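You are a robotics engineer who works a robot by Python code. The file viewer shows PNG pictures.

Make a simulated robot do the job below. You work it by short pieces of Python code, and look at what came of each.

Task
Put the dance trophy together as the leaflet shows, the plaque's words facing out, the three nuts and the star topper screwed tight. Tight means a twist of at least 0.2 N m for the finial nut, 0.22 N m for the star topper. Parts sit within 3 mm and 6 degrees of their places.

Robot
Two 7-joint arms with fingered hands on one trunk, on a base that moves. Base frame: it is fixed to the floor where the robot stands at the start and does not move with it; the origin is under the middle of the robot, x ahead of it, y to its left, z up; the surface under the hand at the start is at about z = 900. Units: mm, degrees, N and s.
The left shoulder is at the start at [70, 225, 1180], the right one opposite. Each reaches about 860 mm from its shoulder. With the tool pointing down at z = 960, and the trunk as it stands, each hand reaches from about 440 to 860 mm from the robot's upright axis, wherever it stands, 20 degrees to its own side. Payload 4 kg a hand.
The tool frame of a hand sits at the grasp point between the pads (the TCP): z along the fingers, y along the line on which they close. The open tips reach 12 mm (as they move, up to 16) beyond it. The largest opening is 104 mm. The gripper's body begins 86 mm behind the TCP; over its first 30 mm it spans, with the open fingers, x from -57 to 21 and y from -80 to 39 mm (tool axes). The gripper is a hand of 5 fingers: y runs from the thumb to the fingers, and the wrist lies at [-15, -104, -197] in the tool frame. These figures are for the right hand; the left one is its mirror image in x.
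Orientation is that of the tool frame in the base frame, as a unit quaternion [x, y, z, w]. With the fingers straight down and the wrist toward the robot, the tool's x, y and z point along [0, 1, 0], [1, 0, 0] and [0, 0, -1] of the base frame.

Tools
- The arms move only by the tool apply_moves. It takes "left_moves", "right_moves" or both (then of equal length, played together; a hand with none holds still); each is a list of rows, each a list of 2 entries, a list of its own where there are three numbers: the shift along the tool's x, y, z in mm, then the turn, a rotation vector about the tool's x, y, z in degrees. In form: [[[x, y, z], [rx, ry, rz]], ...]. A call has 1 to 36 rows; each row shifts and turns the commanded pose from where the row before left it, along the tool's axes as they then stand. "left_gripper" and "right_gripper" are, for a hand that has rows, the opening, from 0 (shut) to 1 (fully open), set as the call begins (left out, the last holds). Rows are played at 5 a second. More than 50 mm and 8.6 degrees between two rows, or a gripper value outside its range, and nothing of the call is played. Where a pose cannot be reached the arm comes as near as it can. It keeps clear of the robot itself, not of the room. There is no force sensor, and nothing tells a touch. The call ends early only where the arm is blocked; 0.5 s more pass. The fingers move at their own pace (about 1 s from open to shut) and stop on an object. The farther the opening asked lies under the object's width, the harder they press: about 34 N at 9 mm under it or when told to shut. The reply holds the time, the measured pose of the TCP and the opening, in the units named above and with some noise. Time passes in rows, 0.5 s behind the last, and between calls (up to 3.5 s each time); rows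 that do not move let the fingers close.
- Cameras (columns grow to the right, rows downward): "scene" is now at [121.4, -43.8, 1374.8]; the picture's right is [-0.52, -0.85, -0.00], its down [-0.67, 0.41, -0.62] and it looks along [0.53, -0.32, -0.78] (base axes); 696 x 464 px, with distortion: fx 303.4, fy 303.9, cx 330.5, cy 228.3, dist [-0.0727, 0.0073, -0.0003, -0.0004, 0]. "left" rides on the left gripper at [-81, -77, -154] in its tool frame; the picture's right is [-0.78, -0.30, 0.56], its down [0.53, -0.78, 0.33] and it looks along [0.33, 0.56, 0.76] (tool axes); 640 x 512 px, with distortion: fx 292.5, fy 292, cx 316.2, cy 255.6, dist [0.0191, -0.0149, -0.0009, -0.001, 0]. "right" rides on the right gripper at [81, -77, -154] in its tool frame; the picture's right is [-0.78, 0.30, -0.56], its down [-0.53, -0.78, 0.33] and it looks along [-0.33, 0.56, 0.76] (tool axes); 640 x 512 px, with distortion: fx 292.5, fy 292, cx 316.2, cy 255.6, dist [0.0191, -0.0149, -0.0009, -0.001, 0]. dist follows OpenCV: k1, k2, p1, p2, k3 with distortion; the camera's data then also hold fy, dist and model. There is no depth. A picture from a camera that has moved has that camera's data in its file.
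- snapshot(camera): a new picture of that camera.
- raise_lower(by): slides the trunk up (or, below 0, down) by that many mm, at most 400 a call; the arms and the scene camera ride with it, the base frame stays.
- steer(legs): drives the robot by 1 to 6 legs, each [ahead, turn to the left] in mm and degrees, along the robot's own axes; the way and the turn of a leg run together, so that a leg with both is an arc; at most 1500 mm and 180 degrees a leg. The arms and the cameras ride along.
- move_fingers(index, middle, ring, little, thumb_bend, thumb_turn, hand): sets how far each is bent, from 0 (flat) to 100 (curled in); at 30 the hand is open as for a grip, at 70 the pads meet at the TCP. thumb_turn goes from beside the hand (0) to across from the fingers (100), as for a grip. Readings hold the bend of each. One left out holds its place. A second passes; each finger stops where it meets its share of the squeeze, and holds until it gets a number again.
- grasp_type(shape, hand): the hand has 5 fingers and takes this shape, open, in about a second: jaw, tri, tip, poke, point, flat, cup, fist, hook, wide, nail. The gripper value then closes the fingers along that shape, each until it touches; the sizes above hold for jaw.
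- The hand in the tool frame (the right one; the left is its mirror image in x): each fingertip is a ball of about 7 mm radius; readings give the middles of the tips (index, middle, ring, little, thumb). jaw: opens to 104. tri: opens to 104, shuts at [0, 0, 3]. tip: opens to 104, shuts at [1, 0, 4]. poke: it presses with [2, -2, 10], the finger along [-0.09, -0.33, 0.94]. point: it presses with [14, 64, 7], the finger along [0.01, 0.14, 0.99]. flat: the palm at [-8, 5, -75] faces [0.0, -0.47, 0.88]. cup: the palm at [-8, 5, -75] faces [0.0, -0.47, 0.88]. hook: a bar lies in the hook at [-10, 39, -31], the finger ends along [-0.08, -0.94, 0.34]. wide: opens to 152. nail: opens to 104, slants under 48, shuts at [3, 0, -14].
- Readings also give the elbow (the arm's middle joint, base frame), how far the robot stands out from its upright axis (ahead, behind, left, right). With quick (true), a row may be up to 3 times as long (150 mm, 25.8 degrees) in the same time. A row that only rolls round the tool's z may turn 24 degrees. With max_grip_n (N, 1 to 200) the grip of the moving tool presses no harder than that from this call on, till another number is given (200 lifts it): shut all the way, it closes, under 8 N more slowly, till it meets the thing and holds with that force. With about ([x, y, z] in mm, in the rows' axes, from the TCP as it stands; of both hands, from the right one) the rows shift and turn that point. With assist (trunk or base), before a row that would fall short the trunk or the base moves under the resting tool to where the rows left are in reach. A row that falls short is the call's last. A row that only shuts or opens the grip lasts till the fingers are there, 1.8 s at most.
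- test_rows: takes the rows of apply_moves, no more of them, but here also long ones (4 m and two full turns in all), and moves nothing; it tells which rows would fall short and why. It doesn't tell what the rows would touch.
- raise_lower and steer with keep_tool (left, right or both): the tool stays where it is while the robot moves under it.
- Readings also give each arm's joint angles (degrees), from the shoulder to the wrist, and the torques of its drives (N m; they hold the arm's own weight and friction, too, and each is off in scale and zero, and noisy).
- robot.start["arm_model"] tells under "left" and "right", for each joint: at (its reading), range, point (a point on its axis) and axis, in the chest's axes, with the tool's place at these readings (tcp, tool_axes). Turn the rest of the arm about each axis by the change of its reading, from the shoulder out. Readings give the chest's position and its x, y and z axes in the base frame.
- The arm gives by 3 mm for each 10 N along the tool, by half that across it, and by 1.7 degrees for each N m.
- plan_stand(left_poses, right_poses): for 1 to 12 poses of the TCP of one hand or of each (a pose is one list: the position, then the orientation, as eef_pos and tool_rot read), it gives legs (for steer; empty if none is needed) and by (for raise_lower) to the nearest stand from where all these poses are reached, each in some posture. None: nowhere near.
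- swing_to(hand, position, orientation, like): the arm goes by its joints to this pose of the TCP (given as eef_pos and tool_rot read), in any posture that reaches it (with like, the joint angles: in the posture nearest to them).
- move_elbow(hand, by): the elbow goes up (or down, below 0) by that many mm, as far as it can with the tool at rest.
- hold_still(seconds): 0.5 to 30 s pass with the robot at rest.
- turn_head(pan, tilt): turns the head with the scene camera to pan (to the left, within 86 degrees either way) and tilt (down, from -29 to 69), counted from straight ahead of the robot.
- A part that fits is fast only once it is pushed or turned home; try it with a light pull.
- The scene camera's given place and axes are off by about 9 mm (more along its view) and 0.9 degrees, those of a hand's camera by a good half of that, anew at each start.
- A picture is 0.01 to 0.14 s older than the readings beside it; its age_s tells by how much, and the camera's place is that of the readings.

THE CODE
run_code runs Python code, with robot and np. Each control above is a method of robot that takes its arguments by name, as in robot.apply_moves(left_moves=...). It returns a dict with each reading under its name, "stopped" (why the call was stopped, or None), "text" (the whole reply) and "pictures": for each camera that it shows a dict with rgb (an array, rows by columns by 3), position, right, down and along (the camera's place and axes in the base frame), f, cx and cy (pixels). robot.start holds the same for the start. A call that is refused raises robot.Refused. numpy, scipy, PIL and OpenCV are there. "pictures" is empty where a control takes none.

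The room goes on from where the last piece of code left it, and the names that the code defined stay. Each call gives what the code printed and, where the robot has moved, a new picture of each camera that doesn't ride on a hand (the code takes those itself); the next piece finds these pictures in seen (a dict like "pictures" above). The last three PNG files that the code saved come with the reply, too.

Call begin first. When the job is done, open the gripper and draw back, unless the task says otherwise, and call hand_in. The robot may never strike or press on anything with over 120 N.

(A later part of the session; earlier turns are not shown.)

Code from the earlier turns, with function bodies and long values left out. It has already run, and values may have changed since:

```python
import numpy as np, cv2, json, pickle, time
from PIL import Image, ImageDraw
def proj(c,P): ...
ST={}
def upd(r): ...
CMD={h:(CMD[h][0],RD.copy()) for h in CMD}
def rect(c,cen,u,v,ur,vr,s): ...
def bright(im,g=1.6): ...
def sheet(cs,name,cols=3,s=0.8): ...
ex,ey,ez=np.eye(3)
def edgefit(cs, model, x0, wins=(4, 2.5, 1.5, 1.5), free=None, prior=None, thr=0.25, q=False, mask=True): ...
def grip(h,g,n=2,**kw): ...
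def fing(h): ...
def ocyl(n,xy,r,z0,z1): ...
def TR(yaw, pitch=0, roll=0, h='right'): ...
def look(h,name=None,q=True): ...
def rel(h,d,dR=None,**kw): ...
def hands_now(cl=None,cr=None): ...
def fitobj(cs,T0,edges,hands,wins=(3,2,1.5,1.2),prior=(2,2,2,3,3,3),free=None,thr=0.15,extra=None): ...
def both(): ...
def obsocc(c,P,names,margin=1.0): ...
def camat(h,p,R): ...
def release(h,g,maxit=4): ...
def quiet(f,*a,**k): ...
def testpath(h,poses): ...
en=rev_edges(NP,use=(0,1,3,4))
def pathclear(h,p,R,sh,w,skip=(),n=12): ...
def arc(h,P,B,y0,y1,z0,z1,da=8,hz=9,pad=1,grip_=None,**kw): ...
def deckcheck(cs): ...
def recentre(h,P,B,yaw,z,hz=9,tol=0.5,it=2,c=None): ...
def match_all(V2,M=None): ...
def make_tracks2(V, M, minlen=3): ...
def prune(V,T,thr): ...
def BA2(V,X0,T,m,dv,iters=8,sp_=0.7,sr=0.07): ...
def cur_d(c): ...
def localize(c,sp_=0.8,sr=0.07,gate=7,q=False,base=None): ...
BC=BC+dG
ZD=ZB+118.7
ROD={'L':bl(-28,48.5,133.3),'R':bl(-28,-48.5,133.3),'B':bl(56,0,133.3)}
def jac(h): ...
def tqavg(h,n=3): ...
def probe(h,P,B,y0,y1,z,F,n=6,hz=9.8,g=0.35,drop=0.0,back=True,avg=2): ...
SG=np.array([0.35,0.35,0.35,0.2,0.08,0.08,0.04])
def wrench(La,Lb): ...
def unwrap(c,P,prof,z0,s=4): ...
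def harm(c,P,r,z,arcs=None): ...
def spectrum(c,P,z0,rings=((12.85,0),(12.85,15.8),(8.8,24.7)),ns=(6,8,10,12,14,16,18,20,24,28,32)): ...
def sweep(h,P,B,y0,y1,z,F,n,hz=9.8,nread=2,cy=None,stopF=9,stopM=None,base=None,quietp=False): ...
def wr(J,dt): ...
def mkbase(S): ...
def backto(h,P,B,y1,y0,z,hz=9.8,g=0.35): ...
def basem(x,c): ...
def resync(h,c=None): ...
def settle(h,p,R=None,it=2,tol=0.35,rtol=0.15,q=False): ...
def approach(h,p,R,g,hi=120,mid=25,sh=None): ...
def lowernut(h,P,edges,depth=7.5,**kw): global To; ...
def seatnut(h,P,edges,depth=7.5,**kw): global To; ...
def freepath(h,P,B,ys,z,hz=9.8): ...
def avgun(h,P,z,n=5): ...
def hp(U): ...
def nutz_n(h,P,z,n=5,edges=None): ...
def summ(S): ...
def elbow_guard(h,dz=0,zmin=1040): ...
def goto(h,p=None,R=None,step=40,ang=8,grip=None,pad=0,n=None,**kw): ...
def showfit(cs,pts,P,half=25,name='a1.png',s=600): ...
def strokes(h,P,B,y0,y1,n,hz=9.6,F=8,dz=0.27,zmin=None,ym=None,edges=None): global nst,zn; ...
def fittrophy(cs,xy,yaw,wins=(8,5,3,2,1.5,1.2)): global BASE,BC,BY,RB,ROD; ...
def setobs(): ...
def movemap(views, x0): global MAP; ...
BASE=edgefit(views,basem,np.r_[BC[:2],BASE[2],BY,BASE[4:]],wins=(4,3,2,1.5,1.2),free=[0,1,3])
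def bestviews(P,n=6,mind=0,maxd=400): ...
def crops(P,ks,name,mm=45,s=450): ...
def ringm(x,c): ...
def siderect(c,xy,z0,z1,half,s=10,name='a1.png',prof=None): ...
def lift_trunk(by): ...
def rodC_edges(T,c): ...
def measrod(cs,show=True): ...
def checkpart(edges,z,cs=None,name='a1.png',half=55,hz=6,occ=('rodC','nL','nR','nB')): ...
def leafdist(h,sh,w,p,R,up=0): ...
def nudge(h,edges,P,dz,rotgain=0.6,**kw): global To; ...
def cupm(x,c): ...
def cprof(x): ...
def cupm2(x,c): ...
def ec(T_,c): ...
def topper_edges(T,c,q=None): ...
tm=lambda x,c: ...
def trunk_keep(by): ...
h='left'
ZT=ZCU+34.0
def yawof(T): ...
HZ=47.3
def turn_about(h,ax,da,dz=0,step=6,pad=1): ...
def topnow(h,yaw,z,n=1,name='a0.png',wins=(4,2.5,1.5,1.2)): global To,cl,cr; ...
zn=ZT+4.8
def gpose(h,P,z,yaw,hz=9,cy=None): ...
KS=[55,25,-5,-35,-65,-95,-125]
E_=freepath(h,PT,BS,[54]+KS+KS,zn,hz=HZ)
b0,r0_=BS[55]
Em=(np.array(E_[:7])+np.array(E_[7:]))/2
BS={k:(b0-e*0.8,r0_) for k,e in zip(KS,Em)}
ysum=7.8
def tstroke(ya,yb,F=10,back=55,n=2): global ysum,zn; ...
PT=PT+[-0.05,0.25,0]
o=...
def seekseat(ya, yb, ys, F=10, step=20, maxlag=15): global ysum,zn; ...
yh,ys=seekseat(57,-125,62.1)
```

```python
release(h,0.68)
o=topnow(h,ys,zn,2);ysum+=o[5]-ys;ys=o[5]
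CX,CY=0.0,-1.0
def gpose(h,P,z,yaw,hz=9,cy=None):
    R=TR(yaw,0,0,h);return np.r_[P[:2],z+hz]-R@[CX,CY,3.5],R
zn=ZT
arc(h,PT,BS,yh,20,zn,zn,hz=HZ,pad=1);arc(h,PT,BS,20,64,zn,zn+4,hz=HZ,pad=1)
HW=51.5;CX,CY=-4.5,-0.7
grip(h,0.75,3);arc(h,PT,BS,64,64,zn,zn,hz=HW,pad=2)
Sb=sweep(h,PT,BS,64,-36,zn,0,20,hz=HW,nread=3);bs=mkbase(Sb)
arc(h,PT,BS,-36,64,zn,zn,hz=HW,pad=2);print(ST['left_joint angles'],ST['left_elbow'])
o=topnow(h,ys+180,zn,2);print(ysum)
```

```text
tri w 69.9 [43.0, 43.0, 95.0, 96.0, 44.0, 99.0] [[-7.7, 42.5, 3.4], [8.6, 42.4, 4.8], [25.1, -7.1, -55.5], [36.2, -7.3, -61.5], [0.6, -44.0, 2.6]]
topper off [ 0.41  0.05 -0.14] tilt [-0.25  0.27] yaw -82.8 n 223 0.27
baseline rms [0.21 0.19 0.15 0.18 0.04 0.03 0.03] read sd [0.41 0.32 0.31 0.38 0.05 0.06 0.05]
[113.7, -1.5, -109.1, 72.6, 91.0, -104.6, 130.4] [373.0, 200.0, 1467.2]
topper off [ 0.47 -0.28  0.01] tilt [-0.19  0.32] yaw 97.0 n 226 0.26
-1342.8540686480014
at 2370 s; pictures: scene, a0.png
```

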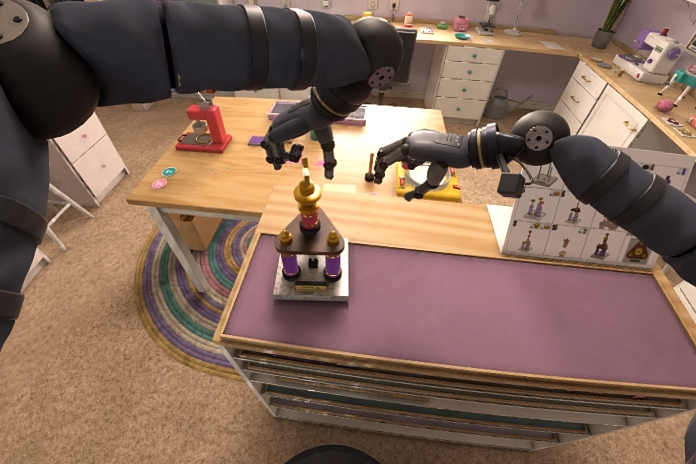

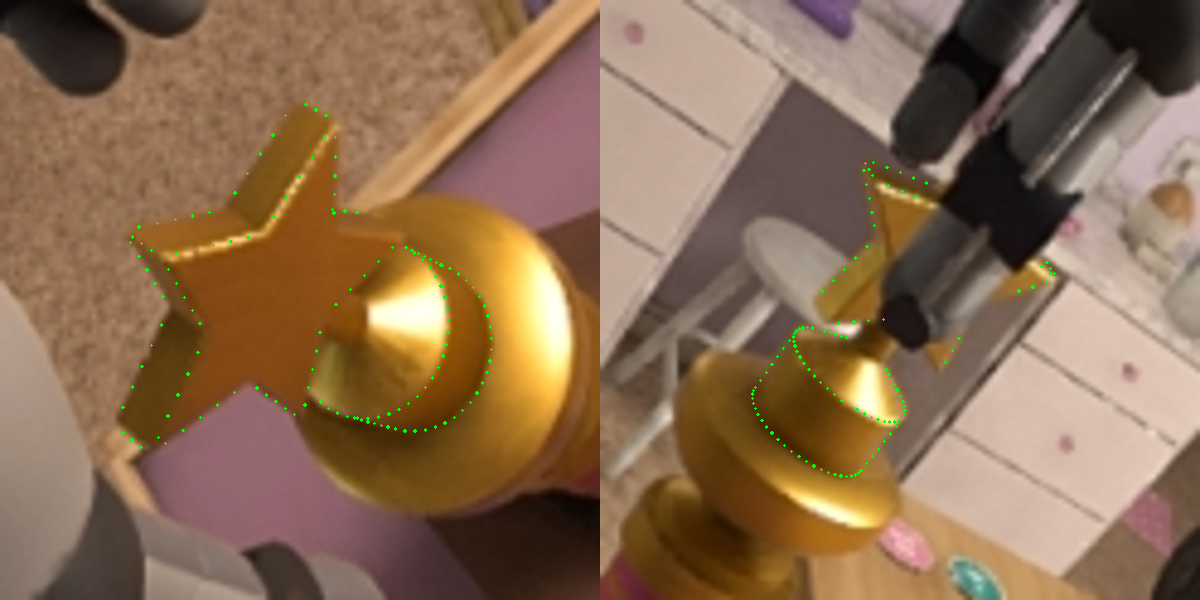

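```python
ys=o[5];PT=PT+[0.3,-0.1,0]
recentre(h,PT,BS,64,zn,HW,tol=0.4,it=3)
grip(h,0.35,3,max_grip_n=30);grip(h,0.21,5);fing(h)
TLOG=[]
def wing(y,yb,ys,step=5,stopM=0.3,stopF=6,maxlag=60,nread=3):
    global ysum
    while y>yb+0.5:
        y2=max(yb,y-step);r=arc(h,PT,BS,y,y2,zn,zn,da=3,hz=HW,pad=0);y=y2;T_=[ST[h+'_joint torques']]
        for k in range(nread-1): upd(robot.hold_still(seconds=0.5));T_.append(ST[h+'_joint torques'])
        J=jac(h)[0];W=np.array([wr(J,t-bs(y)) for t in np.array(T_)]);Wm=W.mean(0)
        arm=(CMD[h][1]@[CX,CY,0])/1000;Mz=-(Wm[5]-np.cross(arm,Wm[:3])[2])
        o=quiet(topnow,h,ys-(2 if ys-y>42 else 0),zn,1,wins=(4,2.5,1.5,1.2));ysum+=o[5]-ys;ys=o[5];ft=np.array(ST[h+'_fingertips'])
        print('hand %.0f star %.1f lag %.1f total %.0f Mz %.2f'%(y,ys,ys-y,35.3-ysum,Mz),-W[:,5],'F',Wm[:3],'off',o[:3],'tips',ft[[0,4],:2].tolist());TLOG.append((35.3-ysum,Mz,ys-y,ft[[0,4]]))
        if r['stopped'] or Mz>stopM or np.linalg.norm(Wm[:2])>stopF or ys-y>maxlag or np.abs(o[:2]).max()>2.5: break
    return y,ys
yh,ys=wing(64,14,ys)
```

```text
tri w 21.2 [62.0, 62.0, 95.0, 96.0, 62.0, 100.0] [[-8.0, 17.8, 4.4], [8.5, 17.8, 3.8], [25.1, -7.1, -55.5], [36.8, -9.3, -61.4], [-0.3, -18.7, 2.9]]
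hand 59 star 96.3 lag 37.3 total 1379 Mz 0.07 [ 0.14 -0.02  0.09] F [ 0.33 -0.12  0.18] off [ 0.07 -0.15  0.03] tips [[-8.0, 17.8], [-0.3, -18.7]]
hand 54 star 97.5 lag 43.5 total 1378 Mz 0.06 [0.14 0.04 0.01] F [-0.95  1.36  0.38] off [ 0.25  0.22 -0.48] tips [[-8.0, 17.8], [0.3, -18.4]]
hand 49 star 94.3 lag 45.3 total 1381 Mz 0.08 [0.03 0.14 0.06] F [ 0.67  2.18 -0.73] off [0.13 0.09 0.24] tips [[-9.1, 17.9], [-0.2, -19.7]]
hand 44 star 90.2 lag 46.2 total 1385 Mz 0.10 [0.11 0.09 0.09] F [0.37 1.3  0.68] off [ 0.04 -0.03  0.34] tips [[-8.5, 17.8], [-1.0, -18.9]]
hand 39 star 84.5 lag 45.5 total 1391 Mz 0.18 [0.3  0.13 0.09] F [0.42 1.92 0.49] off [-0.04 -0.2   0.33] tips [[-7.9, 17.9], [-0.7, -20.0]]
hand 34 star 80.0 lag 46.0 total 1395 Mz 0.20 [0.26 0.13 0.21] F [-0.5   1.79  0.14] off [-0.17 -0.39  0.83] tips [[-9.1, 18.1], [-0.8, -19.9]]
hand 29 star 75.2 lag 46.2 total 1400 Mz 0.17 [0.09 0.25 0.15] F [0.24 1.79 0.17] off [-0.04  0.04  0.5 ] tips [[-8.9, 18.0], [-1.8, -17.8]]
hand 24 star 71.9 lag 47.9 total 1403 Mz 0.14 [0.17 0.06 0.21] F [-0.77  1.31 -0.51] off [-0.07  0.01  0.46] tips [[-9.1, 19.5], [-1.6, -19.0]]
hand 19 star 64.5 lag 45.5 total 1411 Mz 0.20 [0.17 0.21 0.2 ] F [0.83 1.28 0.66] off [-0.15 -0.02  0.37] tips [[-9.0, 18.3], [-0.9, -19.7]]
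hand 14 star 60.2 lag 46.2 total 1415 Mz 0.19 [0.17 0.17 0.22] F [ 0.65  1.47 -0.5 ] off [-0.22 -0.13  0.45] tips [[-9.0, 18.3], [-1.7, -18.5]]
at 2394 s; pictures: scene, a0.png
```

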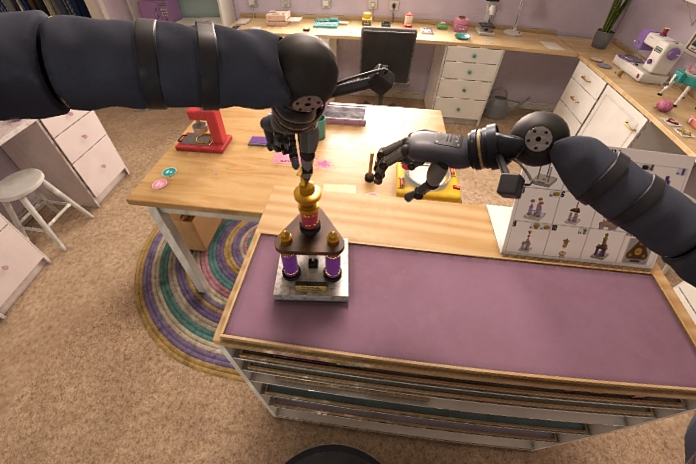

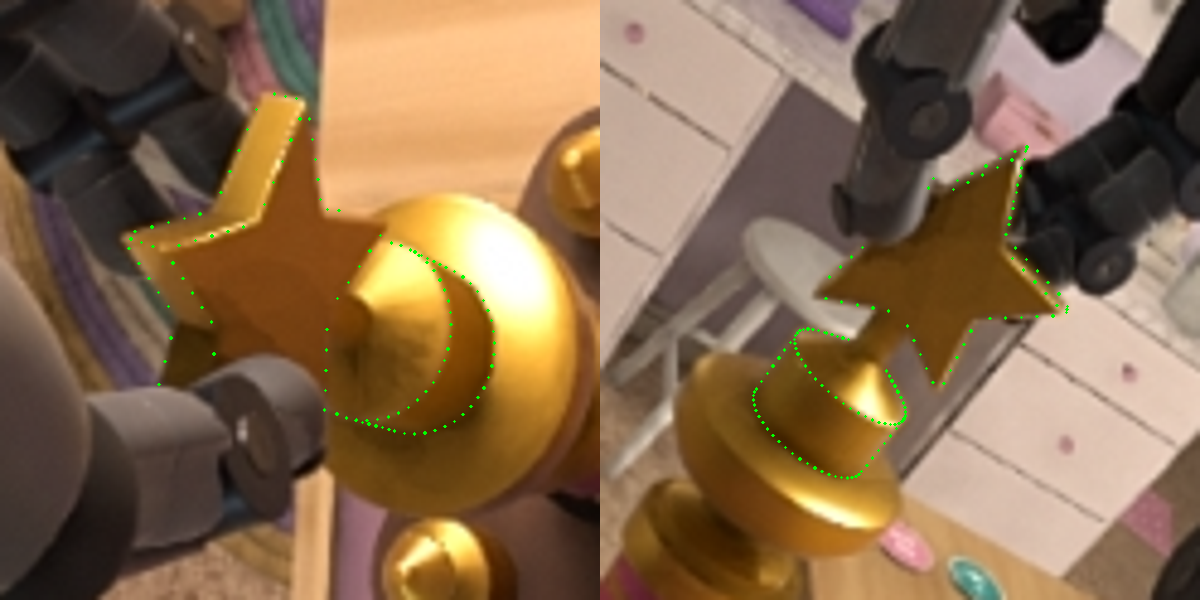

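```python
yh,ys=wing(yh,-36,ys,stopM=0.40,nread=4)
A_=np.array([t[:2] for t in TLOG[2:]]);print(np.polyfit(A_[:,0]-1440,A_[:,1],1))
```

```text
hand 9 star 55.4 lag 46.4 total 1420 Mz 0.14 [0.13 0.12 0.07 0.23] F [0.42 0.37 0.16] off [-0.35  0.05  0.07] tips [[-9.5, 18.7], [-1.2, -19.2]]
hand 4 star 51.1 lag 47.1 total 1424 Mz 0.20 [0.29 0.16 0.16 0.17] F [ 0.34  0.15 -0.44] off [-0.16 -0.13  0.13] tips [[-9.3, 19.3], [-0.5, -18.6]]
hand -1 star 47.2 lag 48.2 total 1428 Mz 0.20 [0.03 0.28 0.22 0.24] F [ 0.17  0.06 -1.23] off [-0.26  0.   -0.2 ] tips [[-8.7, 19.1], [-1.4, -19.4]]
hand -6 star 42.9 lag 48.9 total 1432 Mz 0.20 [0.19 0.25 0.28 0.07] F [ 0.31 -0.51 -0.78] off [-0.33 -0.13  0.09] tips [[-9.3, 18.7], [-2.7, -19.8]]
hand -11 star 37.8 lag 48.8 total 1437 Mz 0.13 [0.1  0.23 0.01 0.17] F [-0.37 -0.68 -1.25] off [-0.22 -0.07 -0.13] tips [[-9.3, 18.7], [-1.0, -19.5]]
hand -16 star 36.4 lag 52.4 total 1439 Mz 0.14 [0.1  0.13 0.18 0.17] F [-0.44 -0.13  2.07] off [-0.21 -0.   -0.29] tips [[-8.1, 20.2], [-1.8, -20.1]]
hand -21 star 31.6 lag 52.6 total 1444 Mz 0.18 [0.33 0.07 0.23 0.1 ] F [-1.4  -0.02  2.48] off [-0.33  0.01 -0.25] tips [[-8.1, 20.2], [-2.3, -21.1]]
hand -26 star 27.0 lag 53.0 total 1448 Mz 0.15 [0.13 0.18 0.09 0.17] F [-0.09 -1.56 -0.02] off [-0.35  0.11 -0.3 ] tips [[-8.1, 20.2], [-2.3, -21.1]]
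hand -31 star 20.7 lag 51.7 total 1454 Mz 0.25 [0.2  0.37 0.21 0.23] F [-1.26 -0.59 -0.42] off [-0.3   0.07 -0.43] tips [[-8.7, 19.9], [-2.3, -21.1]]
hand -36 star 14.8 lag 50.8 total 1460 Mz 0.19 [0.15 0.33 0.08 0.26] F [-1.84  0.55  0.71] off [-0.4   0.12  0.01] tips [[-9.2, 19.5], [-1.5, -18.8]]
[0.   0.18]
at 2418 s; pictures: scene, a0.png
```

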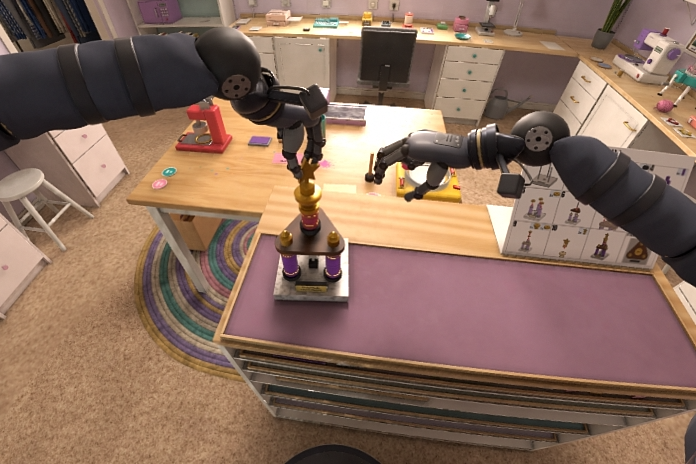

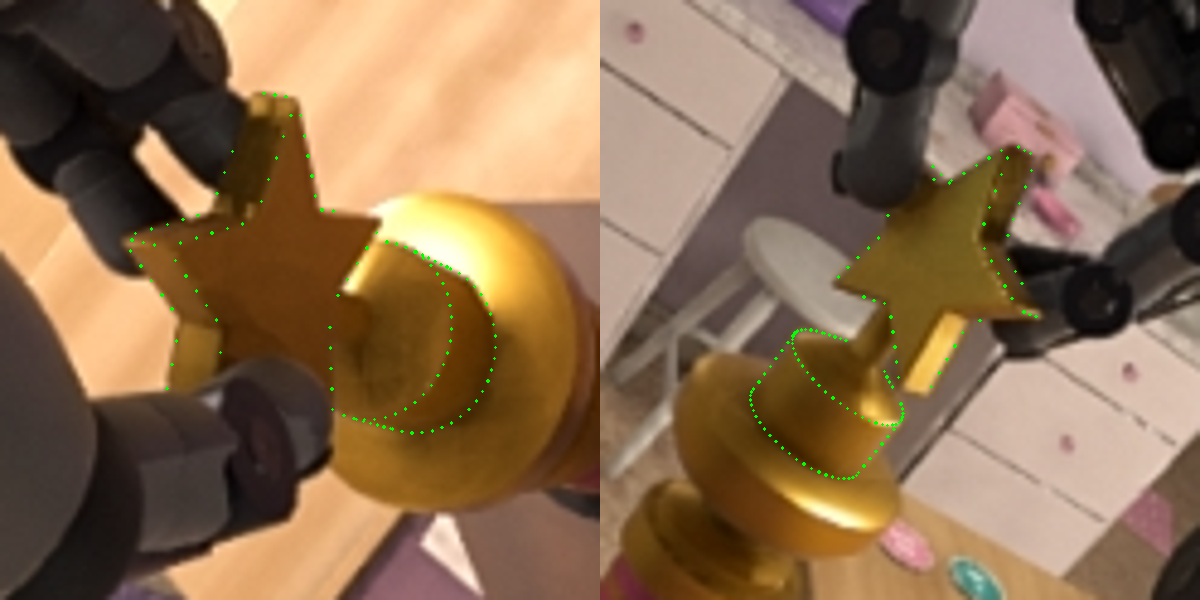

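```python
def reads(h,n):
    T_=[]
    for k in range(n): upd(robot.hold_still(seconds=0.5));T_.append(ST[h+'_joint torques'])
    return np.array(T_)
def wr2(J,dt,n):
    sg=SG/np.sqrt(n);A=np.vstack([J/sg[:,None],np.diag([1/15,1/15,1/15,1/0.15,1/0.15,1/2.])]);w=np.linalg.lstsq(A,np.r_[dt/sg,np.zeros(6)],rcond=None)[0]
    return w,np.sqrt(np.diag(np.linalg.inv(A.T@A)))
def loadtest(h,g,n=40):
    Ta=reads(h,n);J=jac(h)[0];fa=np.array(ST[h+'_fingertips']);quiet(release,h,g);reads(h,2);Tb=reads(h,n)
    w,sd=wr2(J,Ta.mean(0)-Tb.mean(0),n/2);arm=(CMD[h][1]@[CX,CY,0])/1000
    print('Mz %.3f +- %.3f'%(-(w[5]-np.cross(arm,w[:3])[2]),sd[5]),'F',w[:3],'M',w[3:5],'dT',(Ta.mean(0)-Tb.mean(0)).round(3).tolist())
    print(' by quarter',[round(-wr2(J,Ta[i*n//4:(i+1)*n//4].mean(0)-Tb.mean(0),n/5)[0][5],2) for i in range(4)],'unloaded',[round(-wr2(J,Tb[i*n//4:(i+1)*n//4].mean(0)-Tb.mean(0),n/5)[0][5],2) for i in range(4)])
    return Ta,Tb,J
print(SG)
yh,ys=wing(yh,-44,ys,step=4,stopM=0.45,nread=2)
LT=[loadtest(h,0.45)]
print('vs old baseline, unloaded:',-wr(LT[0][2],LT[0][1].mean(0)-bs(yh))[5])
o=topnow(h,ys,zn,2);ysum+=o[5]-ys;ys=o[5];print(35.3-ysum,LT[0][2][:,5])
```

```text
[0.35 0.35 0.35 0.2  0.08 0.08 0.04]
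hand -40 star 12.5 lag 52.5 total 1463 Mz 0.30 [0.36 0.24] F [-2.44 -0.93  0.43] off [-0.27  0.12 -0.35] tips [[-8.8, 20.3], [-1.9, -19.0]]
hand -44 star 9.5 lag 53.5 total 1466 Mz 0.21 [0.3  0.14] F [-2.27  0.15  1.06] off [-0.57  0.04 -0.03] tips [[-8.1, 20.0], [-2.7, -18.1]]
Mz 0.232 +- 0.025 F [-0.42 -0.36  0.95] M [0.05 0.16] dT [0.313, -0.455, 0.364, 0.357, 0.205, 0.091, -0.112]
 by quarter [np.float64(0.3), np.float64(0.32), np.float64(0.14), np.float64(0.15)] unloaded [np.float64(0.07), np.float64(0.02), np.float64(-0.05), np.float64(-0.04)]
vs old baseline, unloaded: -0.025433656251164467
topper off [-0.7  -0.18 -0.52] tilt [0.08 0.04] yaw 2.6 n 247 0.21
1472.4829060360285 [ 0.    0.96 -0.25 -0.97  0.03 -0.27  0.8 ]
at 2465 s; pictures: scene, a0.png
```

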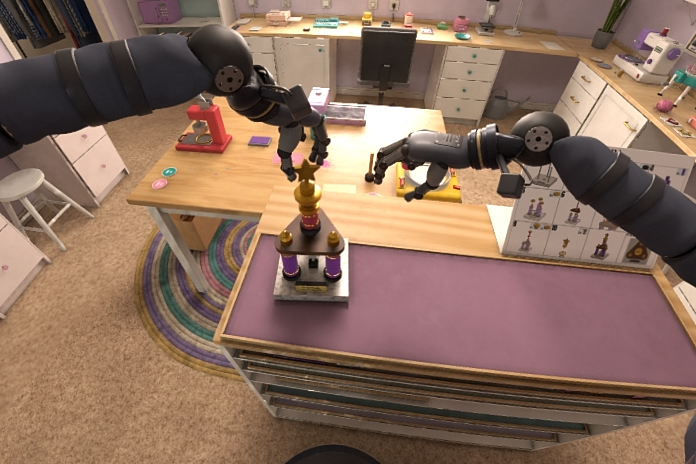

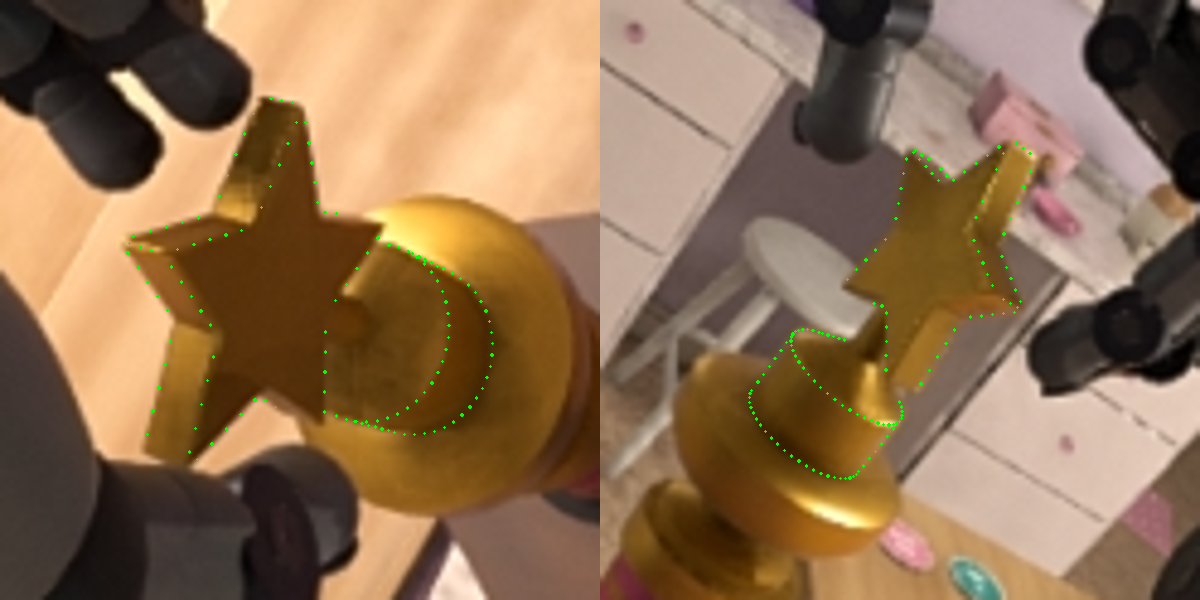

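```python
cl,cr=both();csn=look('scene')
print(edgefit([cl,cr,csn],basem,BASE,wins=(4,3,2,1.5,1.2),free=[0,1,3])-BASE)
Ta,Tb,J=LT[0];m=Tb.mean(0)
print(np.array([-wr2(J,Ta[i:i+4].mean(0)-m,3)[0][5] for i in range(0,40,4)]))
print(((Ta-m)[:,4:]).reshape(10,4,3).mean(1).T);print(((Tb-m)[:,4:]).reshape(10,4,3).mean(1).T)
print(J.round(2))
sheet([cl,cr],'a2.png',2,1)
```

```text
views 3 n 175 med px 0.29 [-1.52  0.03  0.   -0.03  0.    0.  ]
[0.31 0.23 0.35 0.26 0.3  0.08 0.18 0.19 0.09 0.15]
[[ 0.33  0.38  0.35  0.25  0.3   0.09  0.15  0.11  0.07  0.03]
 [ 0.18  0.23  0.25  0.2   0.05  0.08 -0.    0.01 -0.08 -0.  ]
 [-0.16 -0.08 -0.16 -0.12 -0.13 -0.05 -0.09 -0.1  -0.1  -0.13]]
[[-0.01 -0.01 -0.04  0.02  0.01  0.04 -0.04 -0.01  0.02  0.02]
 [ 0.01  0.01  0.    0.01 -0.01 -0.03 -0.06 -0.    0.01  0.06]
 [ 0.01 -0.04 -0.01 -0.01 -0.05  0.02 -0.03  0.04  0.06  0.02]]
[[ 0.12  0.    0.5   0.   -1.    0.  ]
 [ 0.21  0.45  0.06 -0.28  0.    0.96]
 [ 0.   -0.23  0.42 -0.85 -0.47 -0.25]
 [-0.37 -0.16 -0.1   0.22  0.13 -0.97]
 [-0.18 -0.08 -0.02 -0.42  0.91  0.03]
 [ 0.06 -0.19  0.1  -0.88 -0.4  -0.27]
 [-0.02 -0.03  0.01 -0.44  0.42  0.8 ]]
at 2465 s; pictures: a2.png
```

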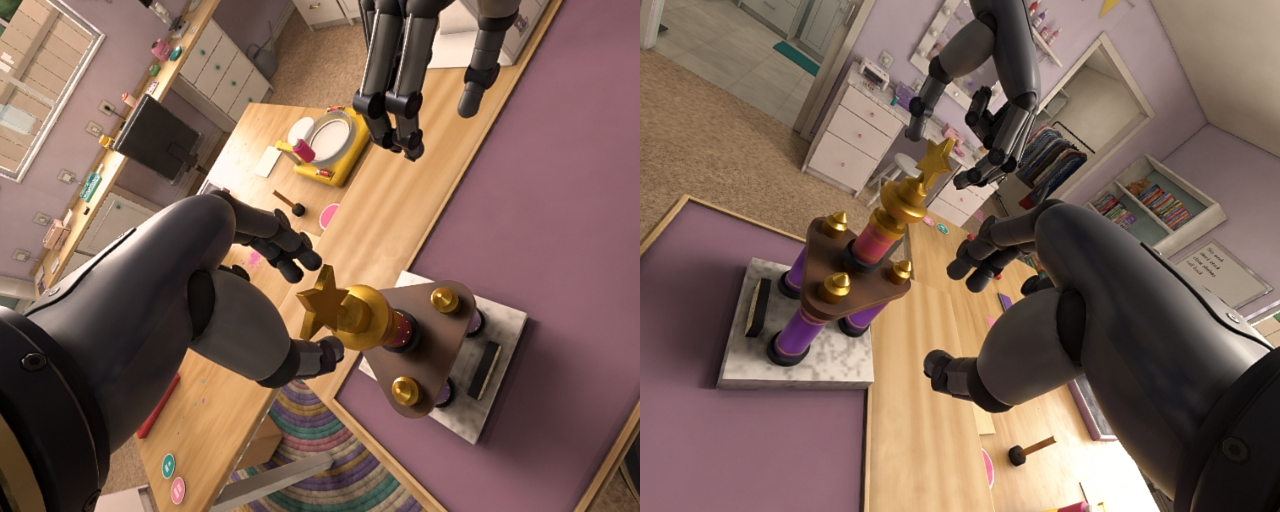

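```python
PT=PT+[-0.6,-0.15,0]
grip(h,0.75,4);arc(h,PT,BS,yh,-32,zn,zn,hz=HW,pad=2)
Sb=sweep(h,PT,BS,-32,-71,zn,0,13,hz=HW,nread=8)
yb_=np.array([d['y'] for d in Sb]);Tb_=np.array([d['T'].mean(0) for d in Sb]);co2=np.polyfit(yb_,Tb_,2);bs=lambda v:np.polyval(co2,v)
print('resid Mz',np.array([-wr(d['J'],d['T'].mean(0)-bs(d['y']))[5] for d in Sb]))
arc(h,PT,BS,-71,-33,zn,zn,hz=HW,pad=2);recentre(h,PT,BS,-33,zn,HW,tol=0.4,it=3)
grip(h,0.35,3,max_grip_n=30);grip(h,0.2,5);fing(h);yh=-33
for i in range(12):
    yh,ys=wing(yh,yh-3,ys,step=3,stopM=0.5,nread=6 if yh<-40 else 2)
    if ys<-4.5 or ys-yh>60 or TLOG[-1][1]>0.45:break
```

```text
resid Mz [ 0.    0.01 -0.03 -0.02  0.03  0.01 -0.05  0.05 -0.02  0.01 -0.    0.01 -0.01]
tri w 19.7 [62.0, 63.0, 97.0, 98.0, 62.0, 100.0] [[-8.2, 17.2, 4.0], [9.2, 17.2, 3.3], [25.6, -7.5, -58.8], [37.9, -8.5, -64.8], [-1.3, -17.5, 3.1]]
hand -36 star 2.7 lag 38.7 total 1472 Mz 0.04 [0.01 0.07] F [0.3  0.14 0.06] off [-0.02 -0.21 -0.1 ] tips [[-8.2, 17.2], [-1.0, -16.9]]
hand -39 star 2.8 lag 41.8 total 1472 Mz 0.05 [0.07 0.03] F [ 0.8  -0.25 -0.65] off [-0.03 -0.03 -0.29] tips [[-8.2, 17.2], [-1.0, -16.9]]
hand -42 star 3.0 lag 45.0 total 1472 Mz 0.06 [0.04 0.08] F [0.52 0.54 0.28] off [ 0.27  0.1  -0.38] tips [[-8.2, 17.2], [-1.9, -18.5]]
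hand -45 star 2.1 lag 47.1 total 1473 Mz 0.07 [ 0.06  0.16 -0.01  0.03  0.11  0.05] F [ 0.46 -0.21 -0.28] off [-0.06  0.09 -0.36] tips [[-8.3, 18.1], [-1.9, -18.5]]
hand -48 star 1.7 lag 49.7 total 1473 Mz 0.16 [0.2  0.09 0.21 0.22 0.16 0.06] F [ 0.44 -0.05 -0.51] off [-0.12  0.22 -0.5 ] tips [[-8.3, 18.1], [-3.3, -18.5]]
hand -51 star 0.0 lag 51.0 total 1475 Mz 0.14 [0.19 0.17 0.08 0.19 0.09 0.1 ] F [ 0.48 -0.36 -0.46] off [-0.18  0.24 -0.23] tips [[-8.3, 18.1], [-4.3, -18.9]]
hand -54 star -1.3 lag 52.7 total 1476 Mz 0.15 [0.02 0.19 0.24 0.15 0.14 0.17] F [-0.86 -0.49 -0.57] off [-0.28  0.35 -0.35] tips [[-8.3, 18.1], [-4.0, -18.6]]
hand -57 star -3.2 lag 53.8 total 1478 Mz 0.24 [0.27 0.34 0.18 0.04 0.26 0.33] F [-1.16 -0.01 -1.27] off [-0.03  0.41 -0.75] tips [[-8.3, 19.2], [-4.0, -18.6]]
hand -60 star -5.0 lag 55.0 total 1480 Mz 0.31 [0.38 0.4  0.24 0.28 0.34 0.26] F [-1.43 -0.06 -0.89] off [-0.09  0.21 -0.68] tips [[-8.3, 19.2], [-4.3, -20.0]]
at 2552 s; pictures: scene, a0.png
```

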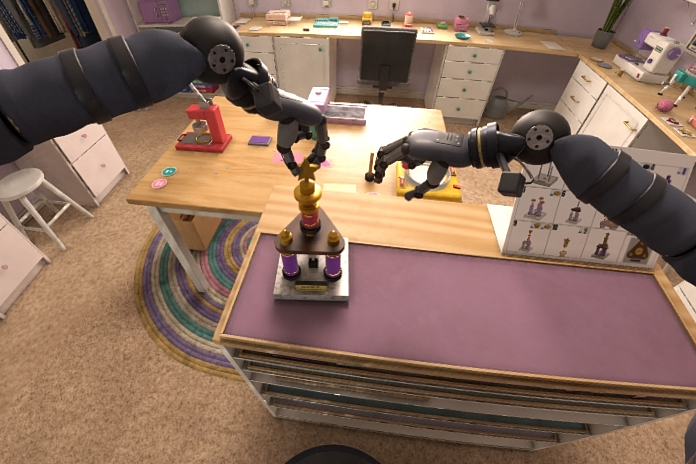

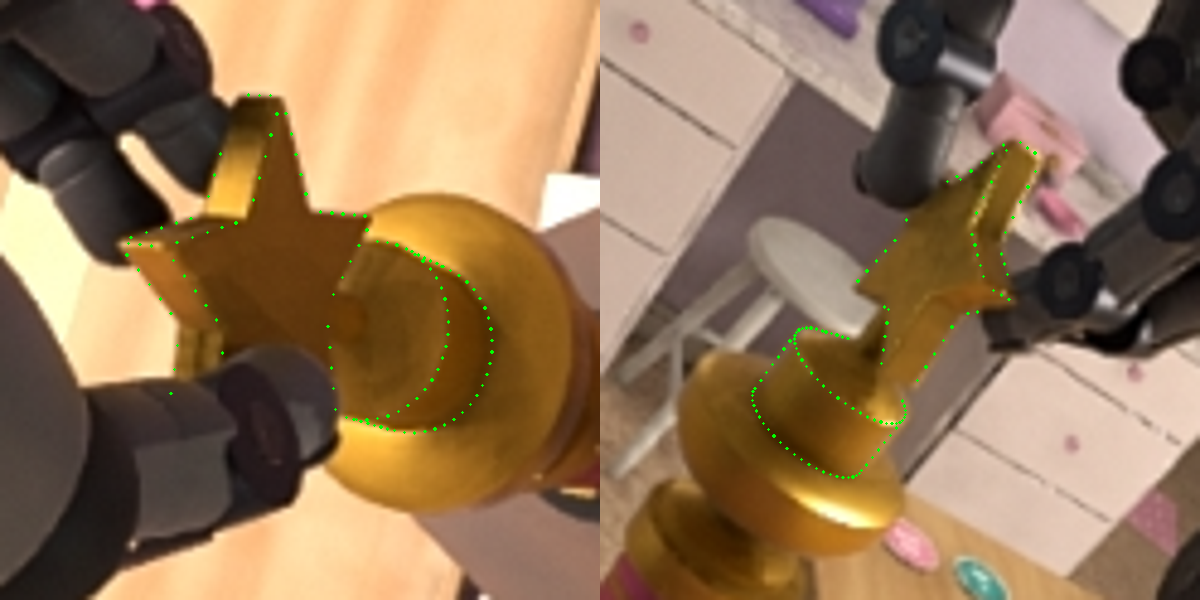

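```python
def holdwatch(y,ys,k=4,n=6):
    global ysum
    for i in range(k):
        T_=reads(h,n);J=jac(h)[0];w,sd=wr2(J,T_.mean(0)-bs(y),n/1.5);o=quiet(topnow,h,ys,zn,2,wins=(3,2,1.5,1.2));ysum+=o[5]-ys;ys=o[5]
        print('Mz %.2f +- %.2f'%(-w[5],sd[5]),'F',w[:3],'M',w[3:5],'star %.1f'%ys,'off',o[:3],np.array(ST[h+'_fingertips'])[[0,4],:2].tolist())
    return ys
ys=holdwatch(yh,ys)
```

```text
Mz 0.34 +- 0.05 F [-0.23 -0.19 -0.77] M [-0.03  0.21] star -6.3 off [-0.31  0.24 -0.43] [[-8.3, 19.2], [-4.3, -18.8]]
Mz 0.22 +- 0.05 F [-0.03 -0.22 -0.33] M [0.04 0.17] star -7.2 off [-0.21  0.2  -0.33] [[-8.3, 19.2], [-4.3, -18.8]]
Mz 0.24 +- 0.05 F [-0.24  0.32 -0.34] M [-0.03  0.09] star -7.8 off [-0.27  0.23 -0.52] [[-8.3, 19.2], [-4.3, -18.8]]
Mz 0.22 +- 0.05 F [ 0.05  0.38 -0.18] M [-0.05  0.12] star -8.5 off [-0.18  0.21 -0.57] [[-8.3, 19.2], [-3.0, -18.7]]
at 2564 s; pictures: scene, a0.png
```

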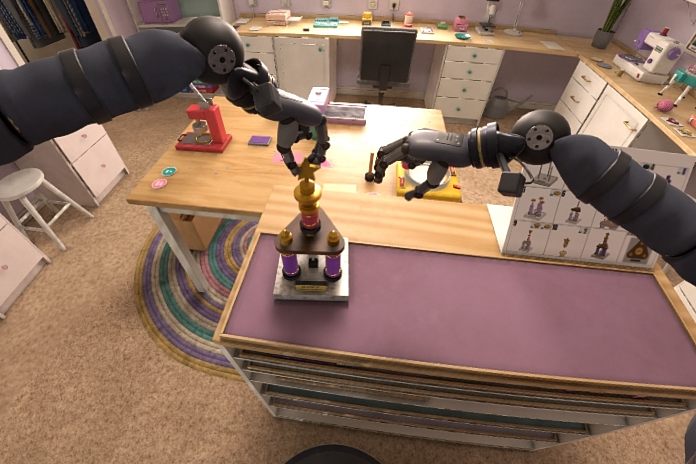

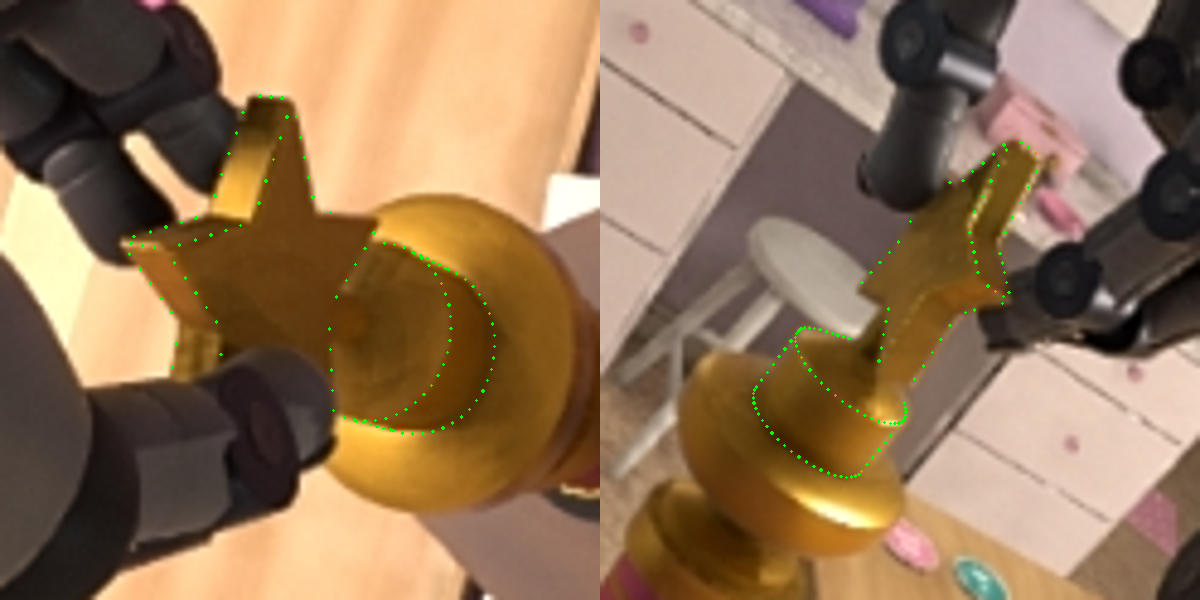

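```python
release(h,0.7)
o=topnow(h,ys,zn,3);ysum+=o[5]-ys;ys=o[5];print('total',35.3-ysum)
resync(h);rel(h,[0,0,45],step=10,pad=2)
o=topnow(h,ys,zn,3,name='a1.png')
cl,cr=both();csn=look('scene')
xb=edgefit([cl,cr,csn],basem,BASE,wins=(4,3,2,1.5,1.2),free=[0,1,3]);print(xb,'star vs base',o[5]-xb[3])
```

```text
tri w 73.0 [42.0, 42.0, 95.0, 96.0, 41.0, 99.0] [[-8.7, 43.7, 4.0], [9.4, 42.8, 3.6], [24.6, -7.2, -54.9], [35.9, -9.5, -61.5], [0.5, -45.4, 3.2]]
topper off [-0.18  0.18  0.1 ] tilt [ 0.19 -0.08] yaw -8.7 n 248 0.26
total 1483.8397056669453
resync left (array([ 1.22, -0.36,  0.2 ]), array([ 0.02, -0.19,  0.22]))
topper off [-0.05  0.31 -0.42] tilt [ 0.13 -0.1 ] yaw -8.8 n 251 0.26
  views 3 n 173 med px 0.23 [569.98   5.46 933.48  -5.88 170.01 169.88] star vs base -2.8981481184622444
at 2567 s; pictures: scene, a0.png, a1.png
```

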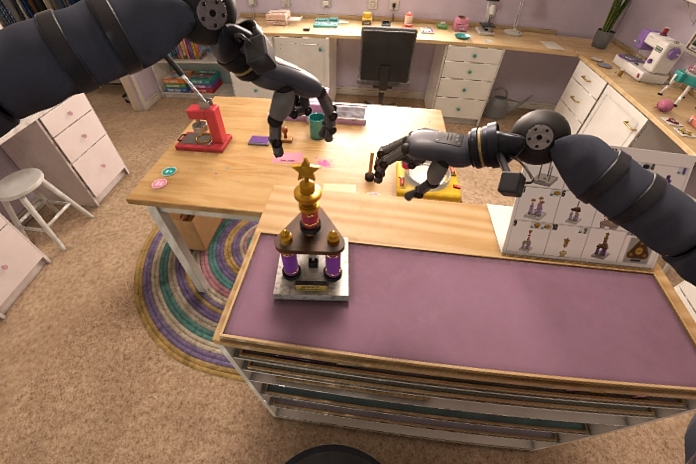

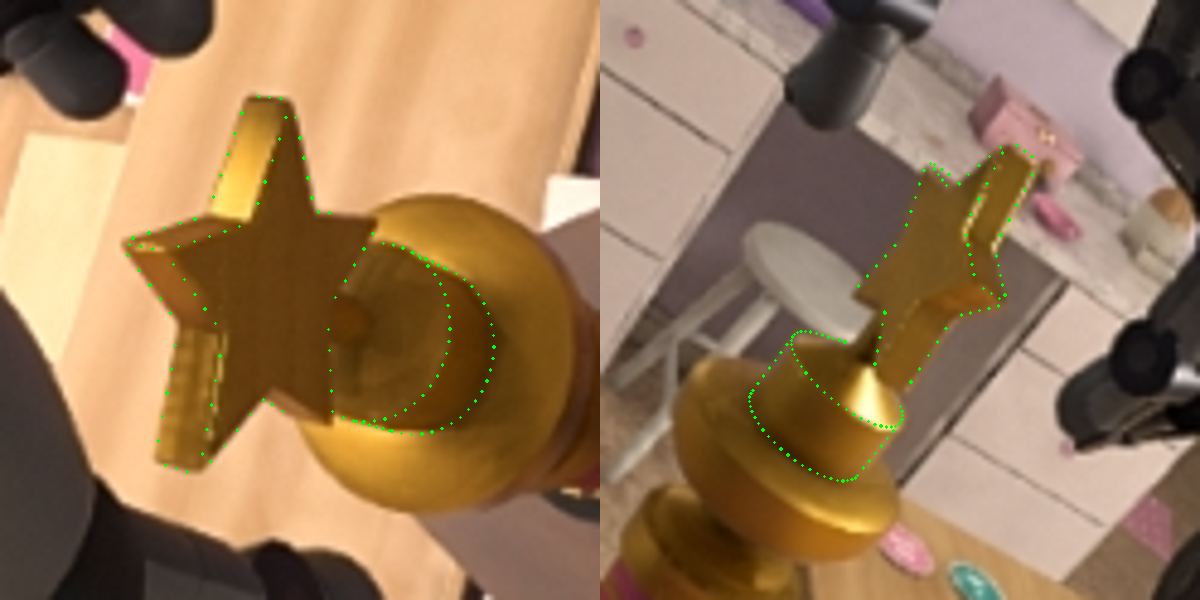

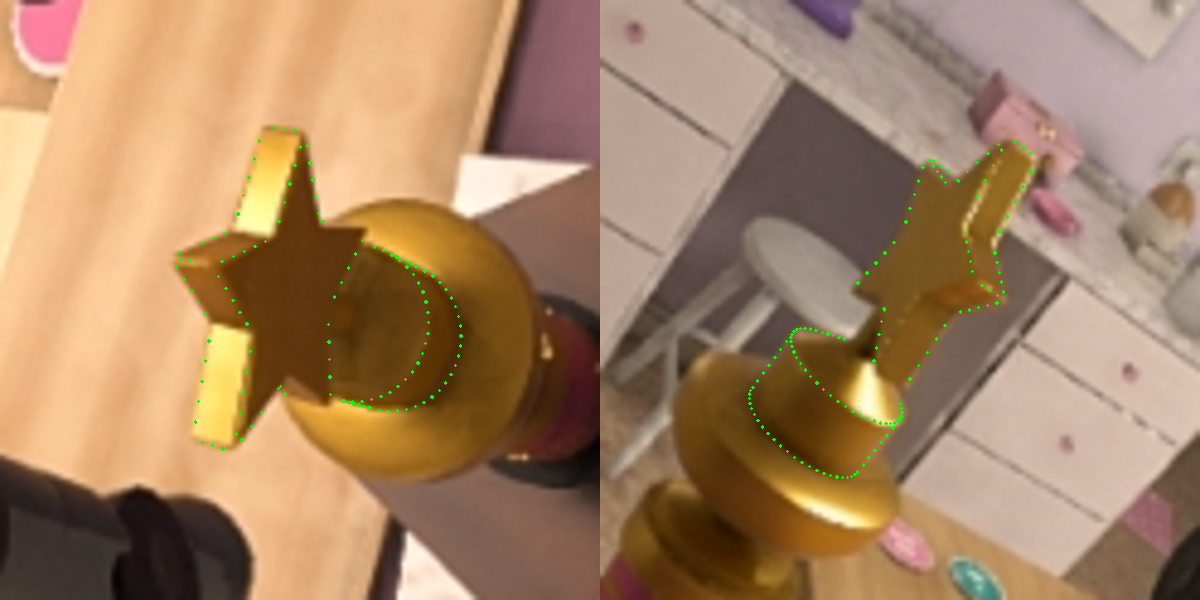

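```python
Ta,Tb,J=LT[0];dt=Ta[:20].mean(0)-Tb.mean(0);sg=np.array([.41,.35,.3,.38,.05,.06,.05])*np.sqrt(1/20+1/40)
for pm in (0.05,0.15,1.0):
    A=np.vstack([J/sg[:,None],np.diag([1/15,1/15,1/15,1/pm,1/pm,1/2.])]);w=np.linalg.lstsq(A,np.r_[dt/sg,np.zeros(6)],rcond=None)[0];print(pm,w,np.sqrt(np.diag(np.linalg.inv(A.T@A)))[5])
BC=np.r_[BC[:2]+xb[:2]-BASE[:2],BC[2]];BASE=xb;setobs();ocyl('top',PT,27,ZT,ZT+74)
h='left';pw=np.array([560,150,1280.]);Rw_=TR(-55,10,0,h);print(pathclear(h,pw,Rw_,'tri',80));goto(h,pw,Rw_,step=20)
pL=np.array([500,190,1075.]);RL_=TR(-48,40,0,h);pR=np.array([470,-165,1040.]);RR_=TR(52,40,0,'right')
for k,p,R in (('left',pL,RL_),('right',pR,RR_)):
    resync(k);print(k,pathclear(k,p,R,'tri',80),proj(camat(k,p,R),np.array([[*BC[:2],930],[*BC[:2],1240]])));testpath(k,[(p,R)])
```

```text
0.05 [-1.38 -0.52  1.02 -0.01  0.06 -0.26] 0.02676089634722526
0.15 [-0.81 -0.7   1.12  0.03  0.18 -0.3 ] 0.03472055243131204
1.0 [-0.43 -0.87  1.19  0.07  0.26 -0.33] 0.038205998876145605
(18.9, 'top', 'index', 0)
resync left (array([ 0.57, -0.08, -0.31]), array([ 0.09, -0.06,  0.17]))
left (72.4, 'top', 'index', 0) [[448.3  280.11]
 [289.26  55.19]]
3 ['every row is in reach']
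resync right (array([-0.18,  1.05,  0.94]), array([-0.03, -0.04,  0.03]))
right (69.4, 'nR', 'index', 0) [[227.33 279.75]
 [388.6   61.99]]
2 ['every row is in reach']
at 2570 s; pictures: scene
```

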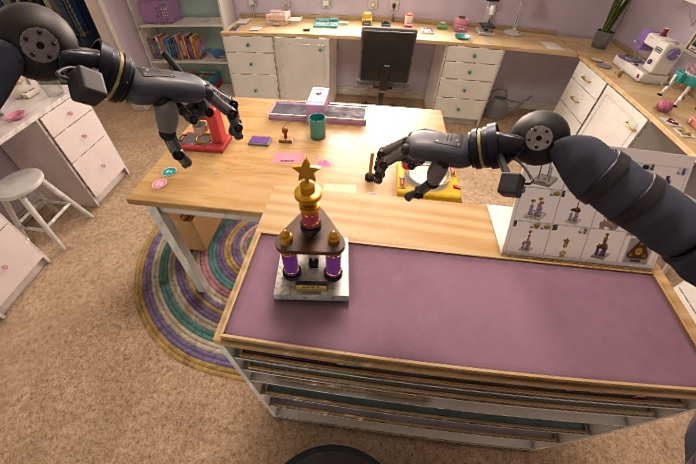

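```python
for k,p,R in (('left',pL,RL_),('right',pR,RR_)):
    r=goto(k,p,R,step=20,ang=5,pad=2);print(ST[k+'_elbow'],ST[k+'_joint angles'])
cl=look('left',q=False);cr=look('right',q=False)
ims=[]
for c in (cl,cr):
    Pm=np.r_[BC[:2],1075.];a=Pm-c['position'];a[2]=0;a/=np.linalg.norm(a)
    ims.append(Image.fromarray(bright(rect(c,Pm,np.cross(a,ez),-ez,(-125,125),(-185,225),2.8),1.2)))
sheet(ims,'a1.png',2,1)
# measured places of the parts
hn=hands_now(cl,cr)
T_=deckcheck([cl,cr])
for k in 'LRB':
    oc=tuple('n'+j for j in 'LRB' if j!=k)+('dC','pC','boss')
    Tn_,x=quiet(fitobj,[cl,cr],(np.r_[ROD[k][:2],ZD],np.eye(3)),en,hn,wins=(2.5,1.5,1.2),prior=(1,1,2,2,2,1),extra=lambda c,P:~obsocc(c,P,oc));print('nut',k,x[:5])
```

```text
[127.0, 530.7, 1228.2] [19.0, 69.8, -43.0, 115.7, 137.7, -9.4, -77.0]
[111.4, -518.3, 1191.6] [8.4, 64.2, -36.0, 115.6, 130.7, -13.0, -78.2]
loc left inl 53 / 89 d [-1.1  -0.62 -0.75 -0.02  0.03  0.06] sd [0.25 0.25 0.35]
loc right inl 28 / 34 d [-1.69 -0.06 -0.29  0.    0.03  0.02] sd [0.26 0.31 0.7 ]
  views 2 n 285 med px 0.24 sd [0.19 0.16 0.1  0.07 0.12 0.23]
obj err [ 1.2  -1.04 -0.2 ] rot [-0.21  0.18 -0.79]
  views 2 n 169 med px 0.2 base [ 1.57 -0.19  0.   -0.12  0.    0.  ]
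nut L [ 0.9  -1.07 -0.16  0.65  1.06]
nut R [ 1.08 -0.78  0.03  0.15 -0.22]
nut B [ 0.75  0.02  0.15  0.47 -0.08]
at 2575 s; pictures: scene, a1.png
```

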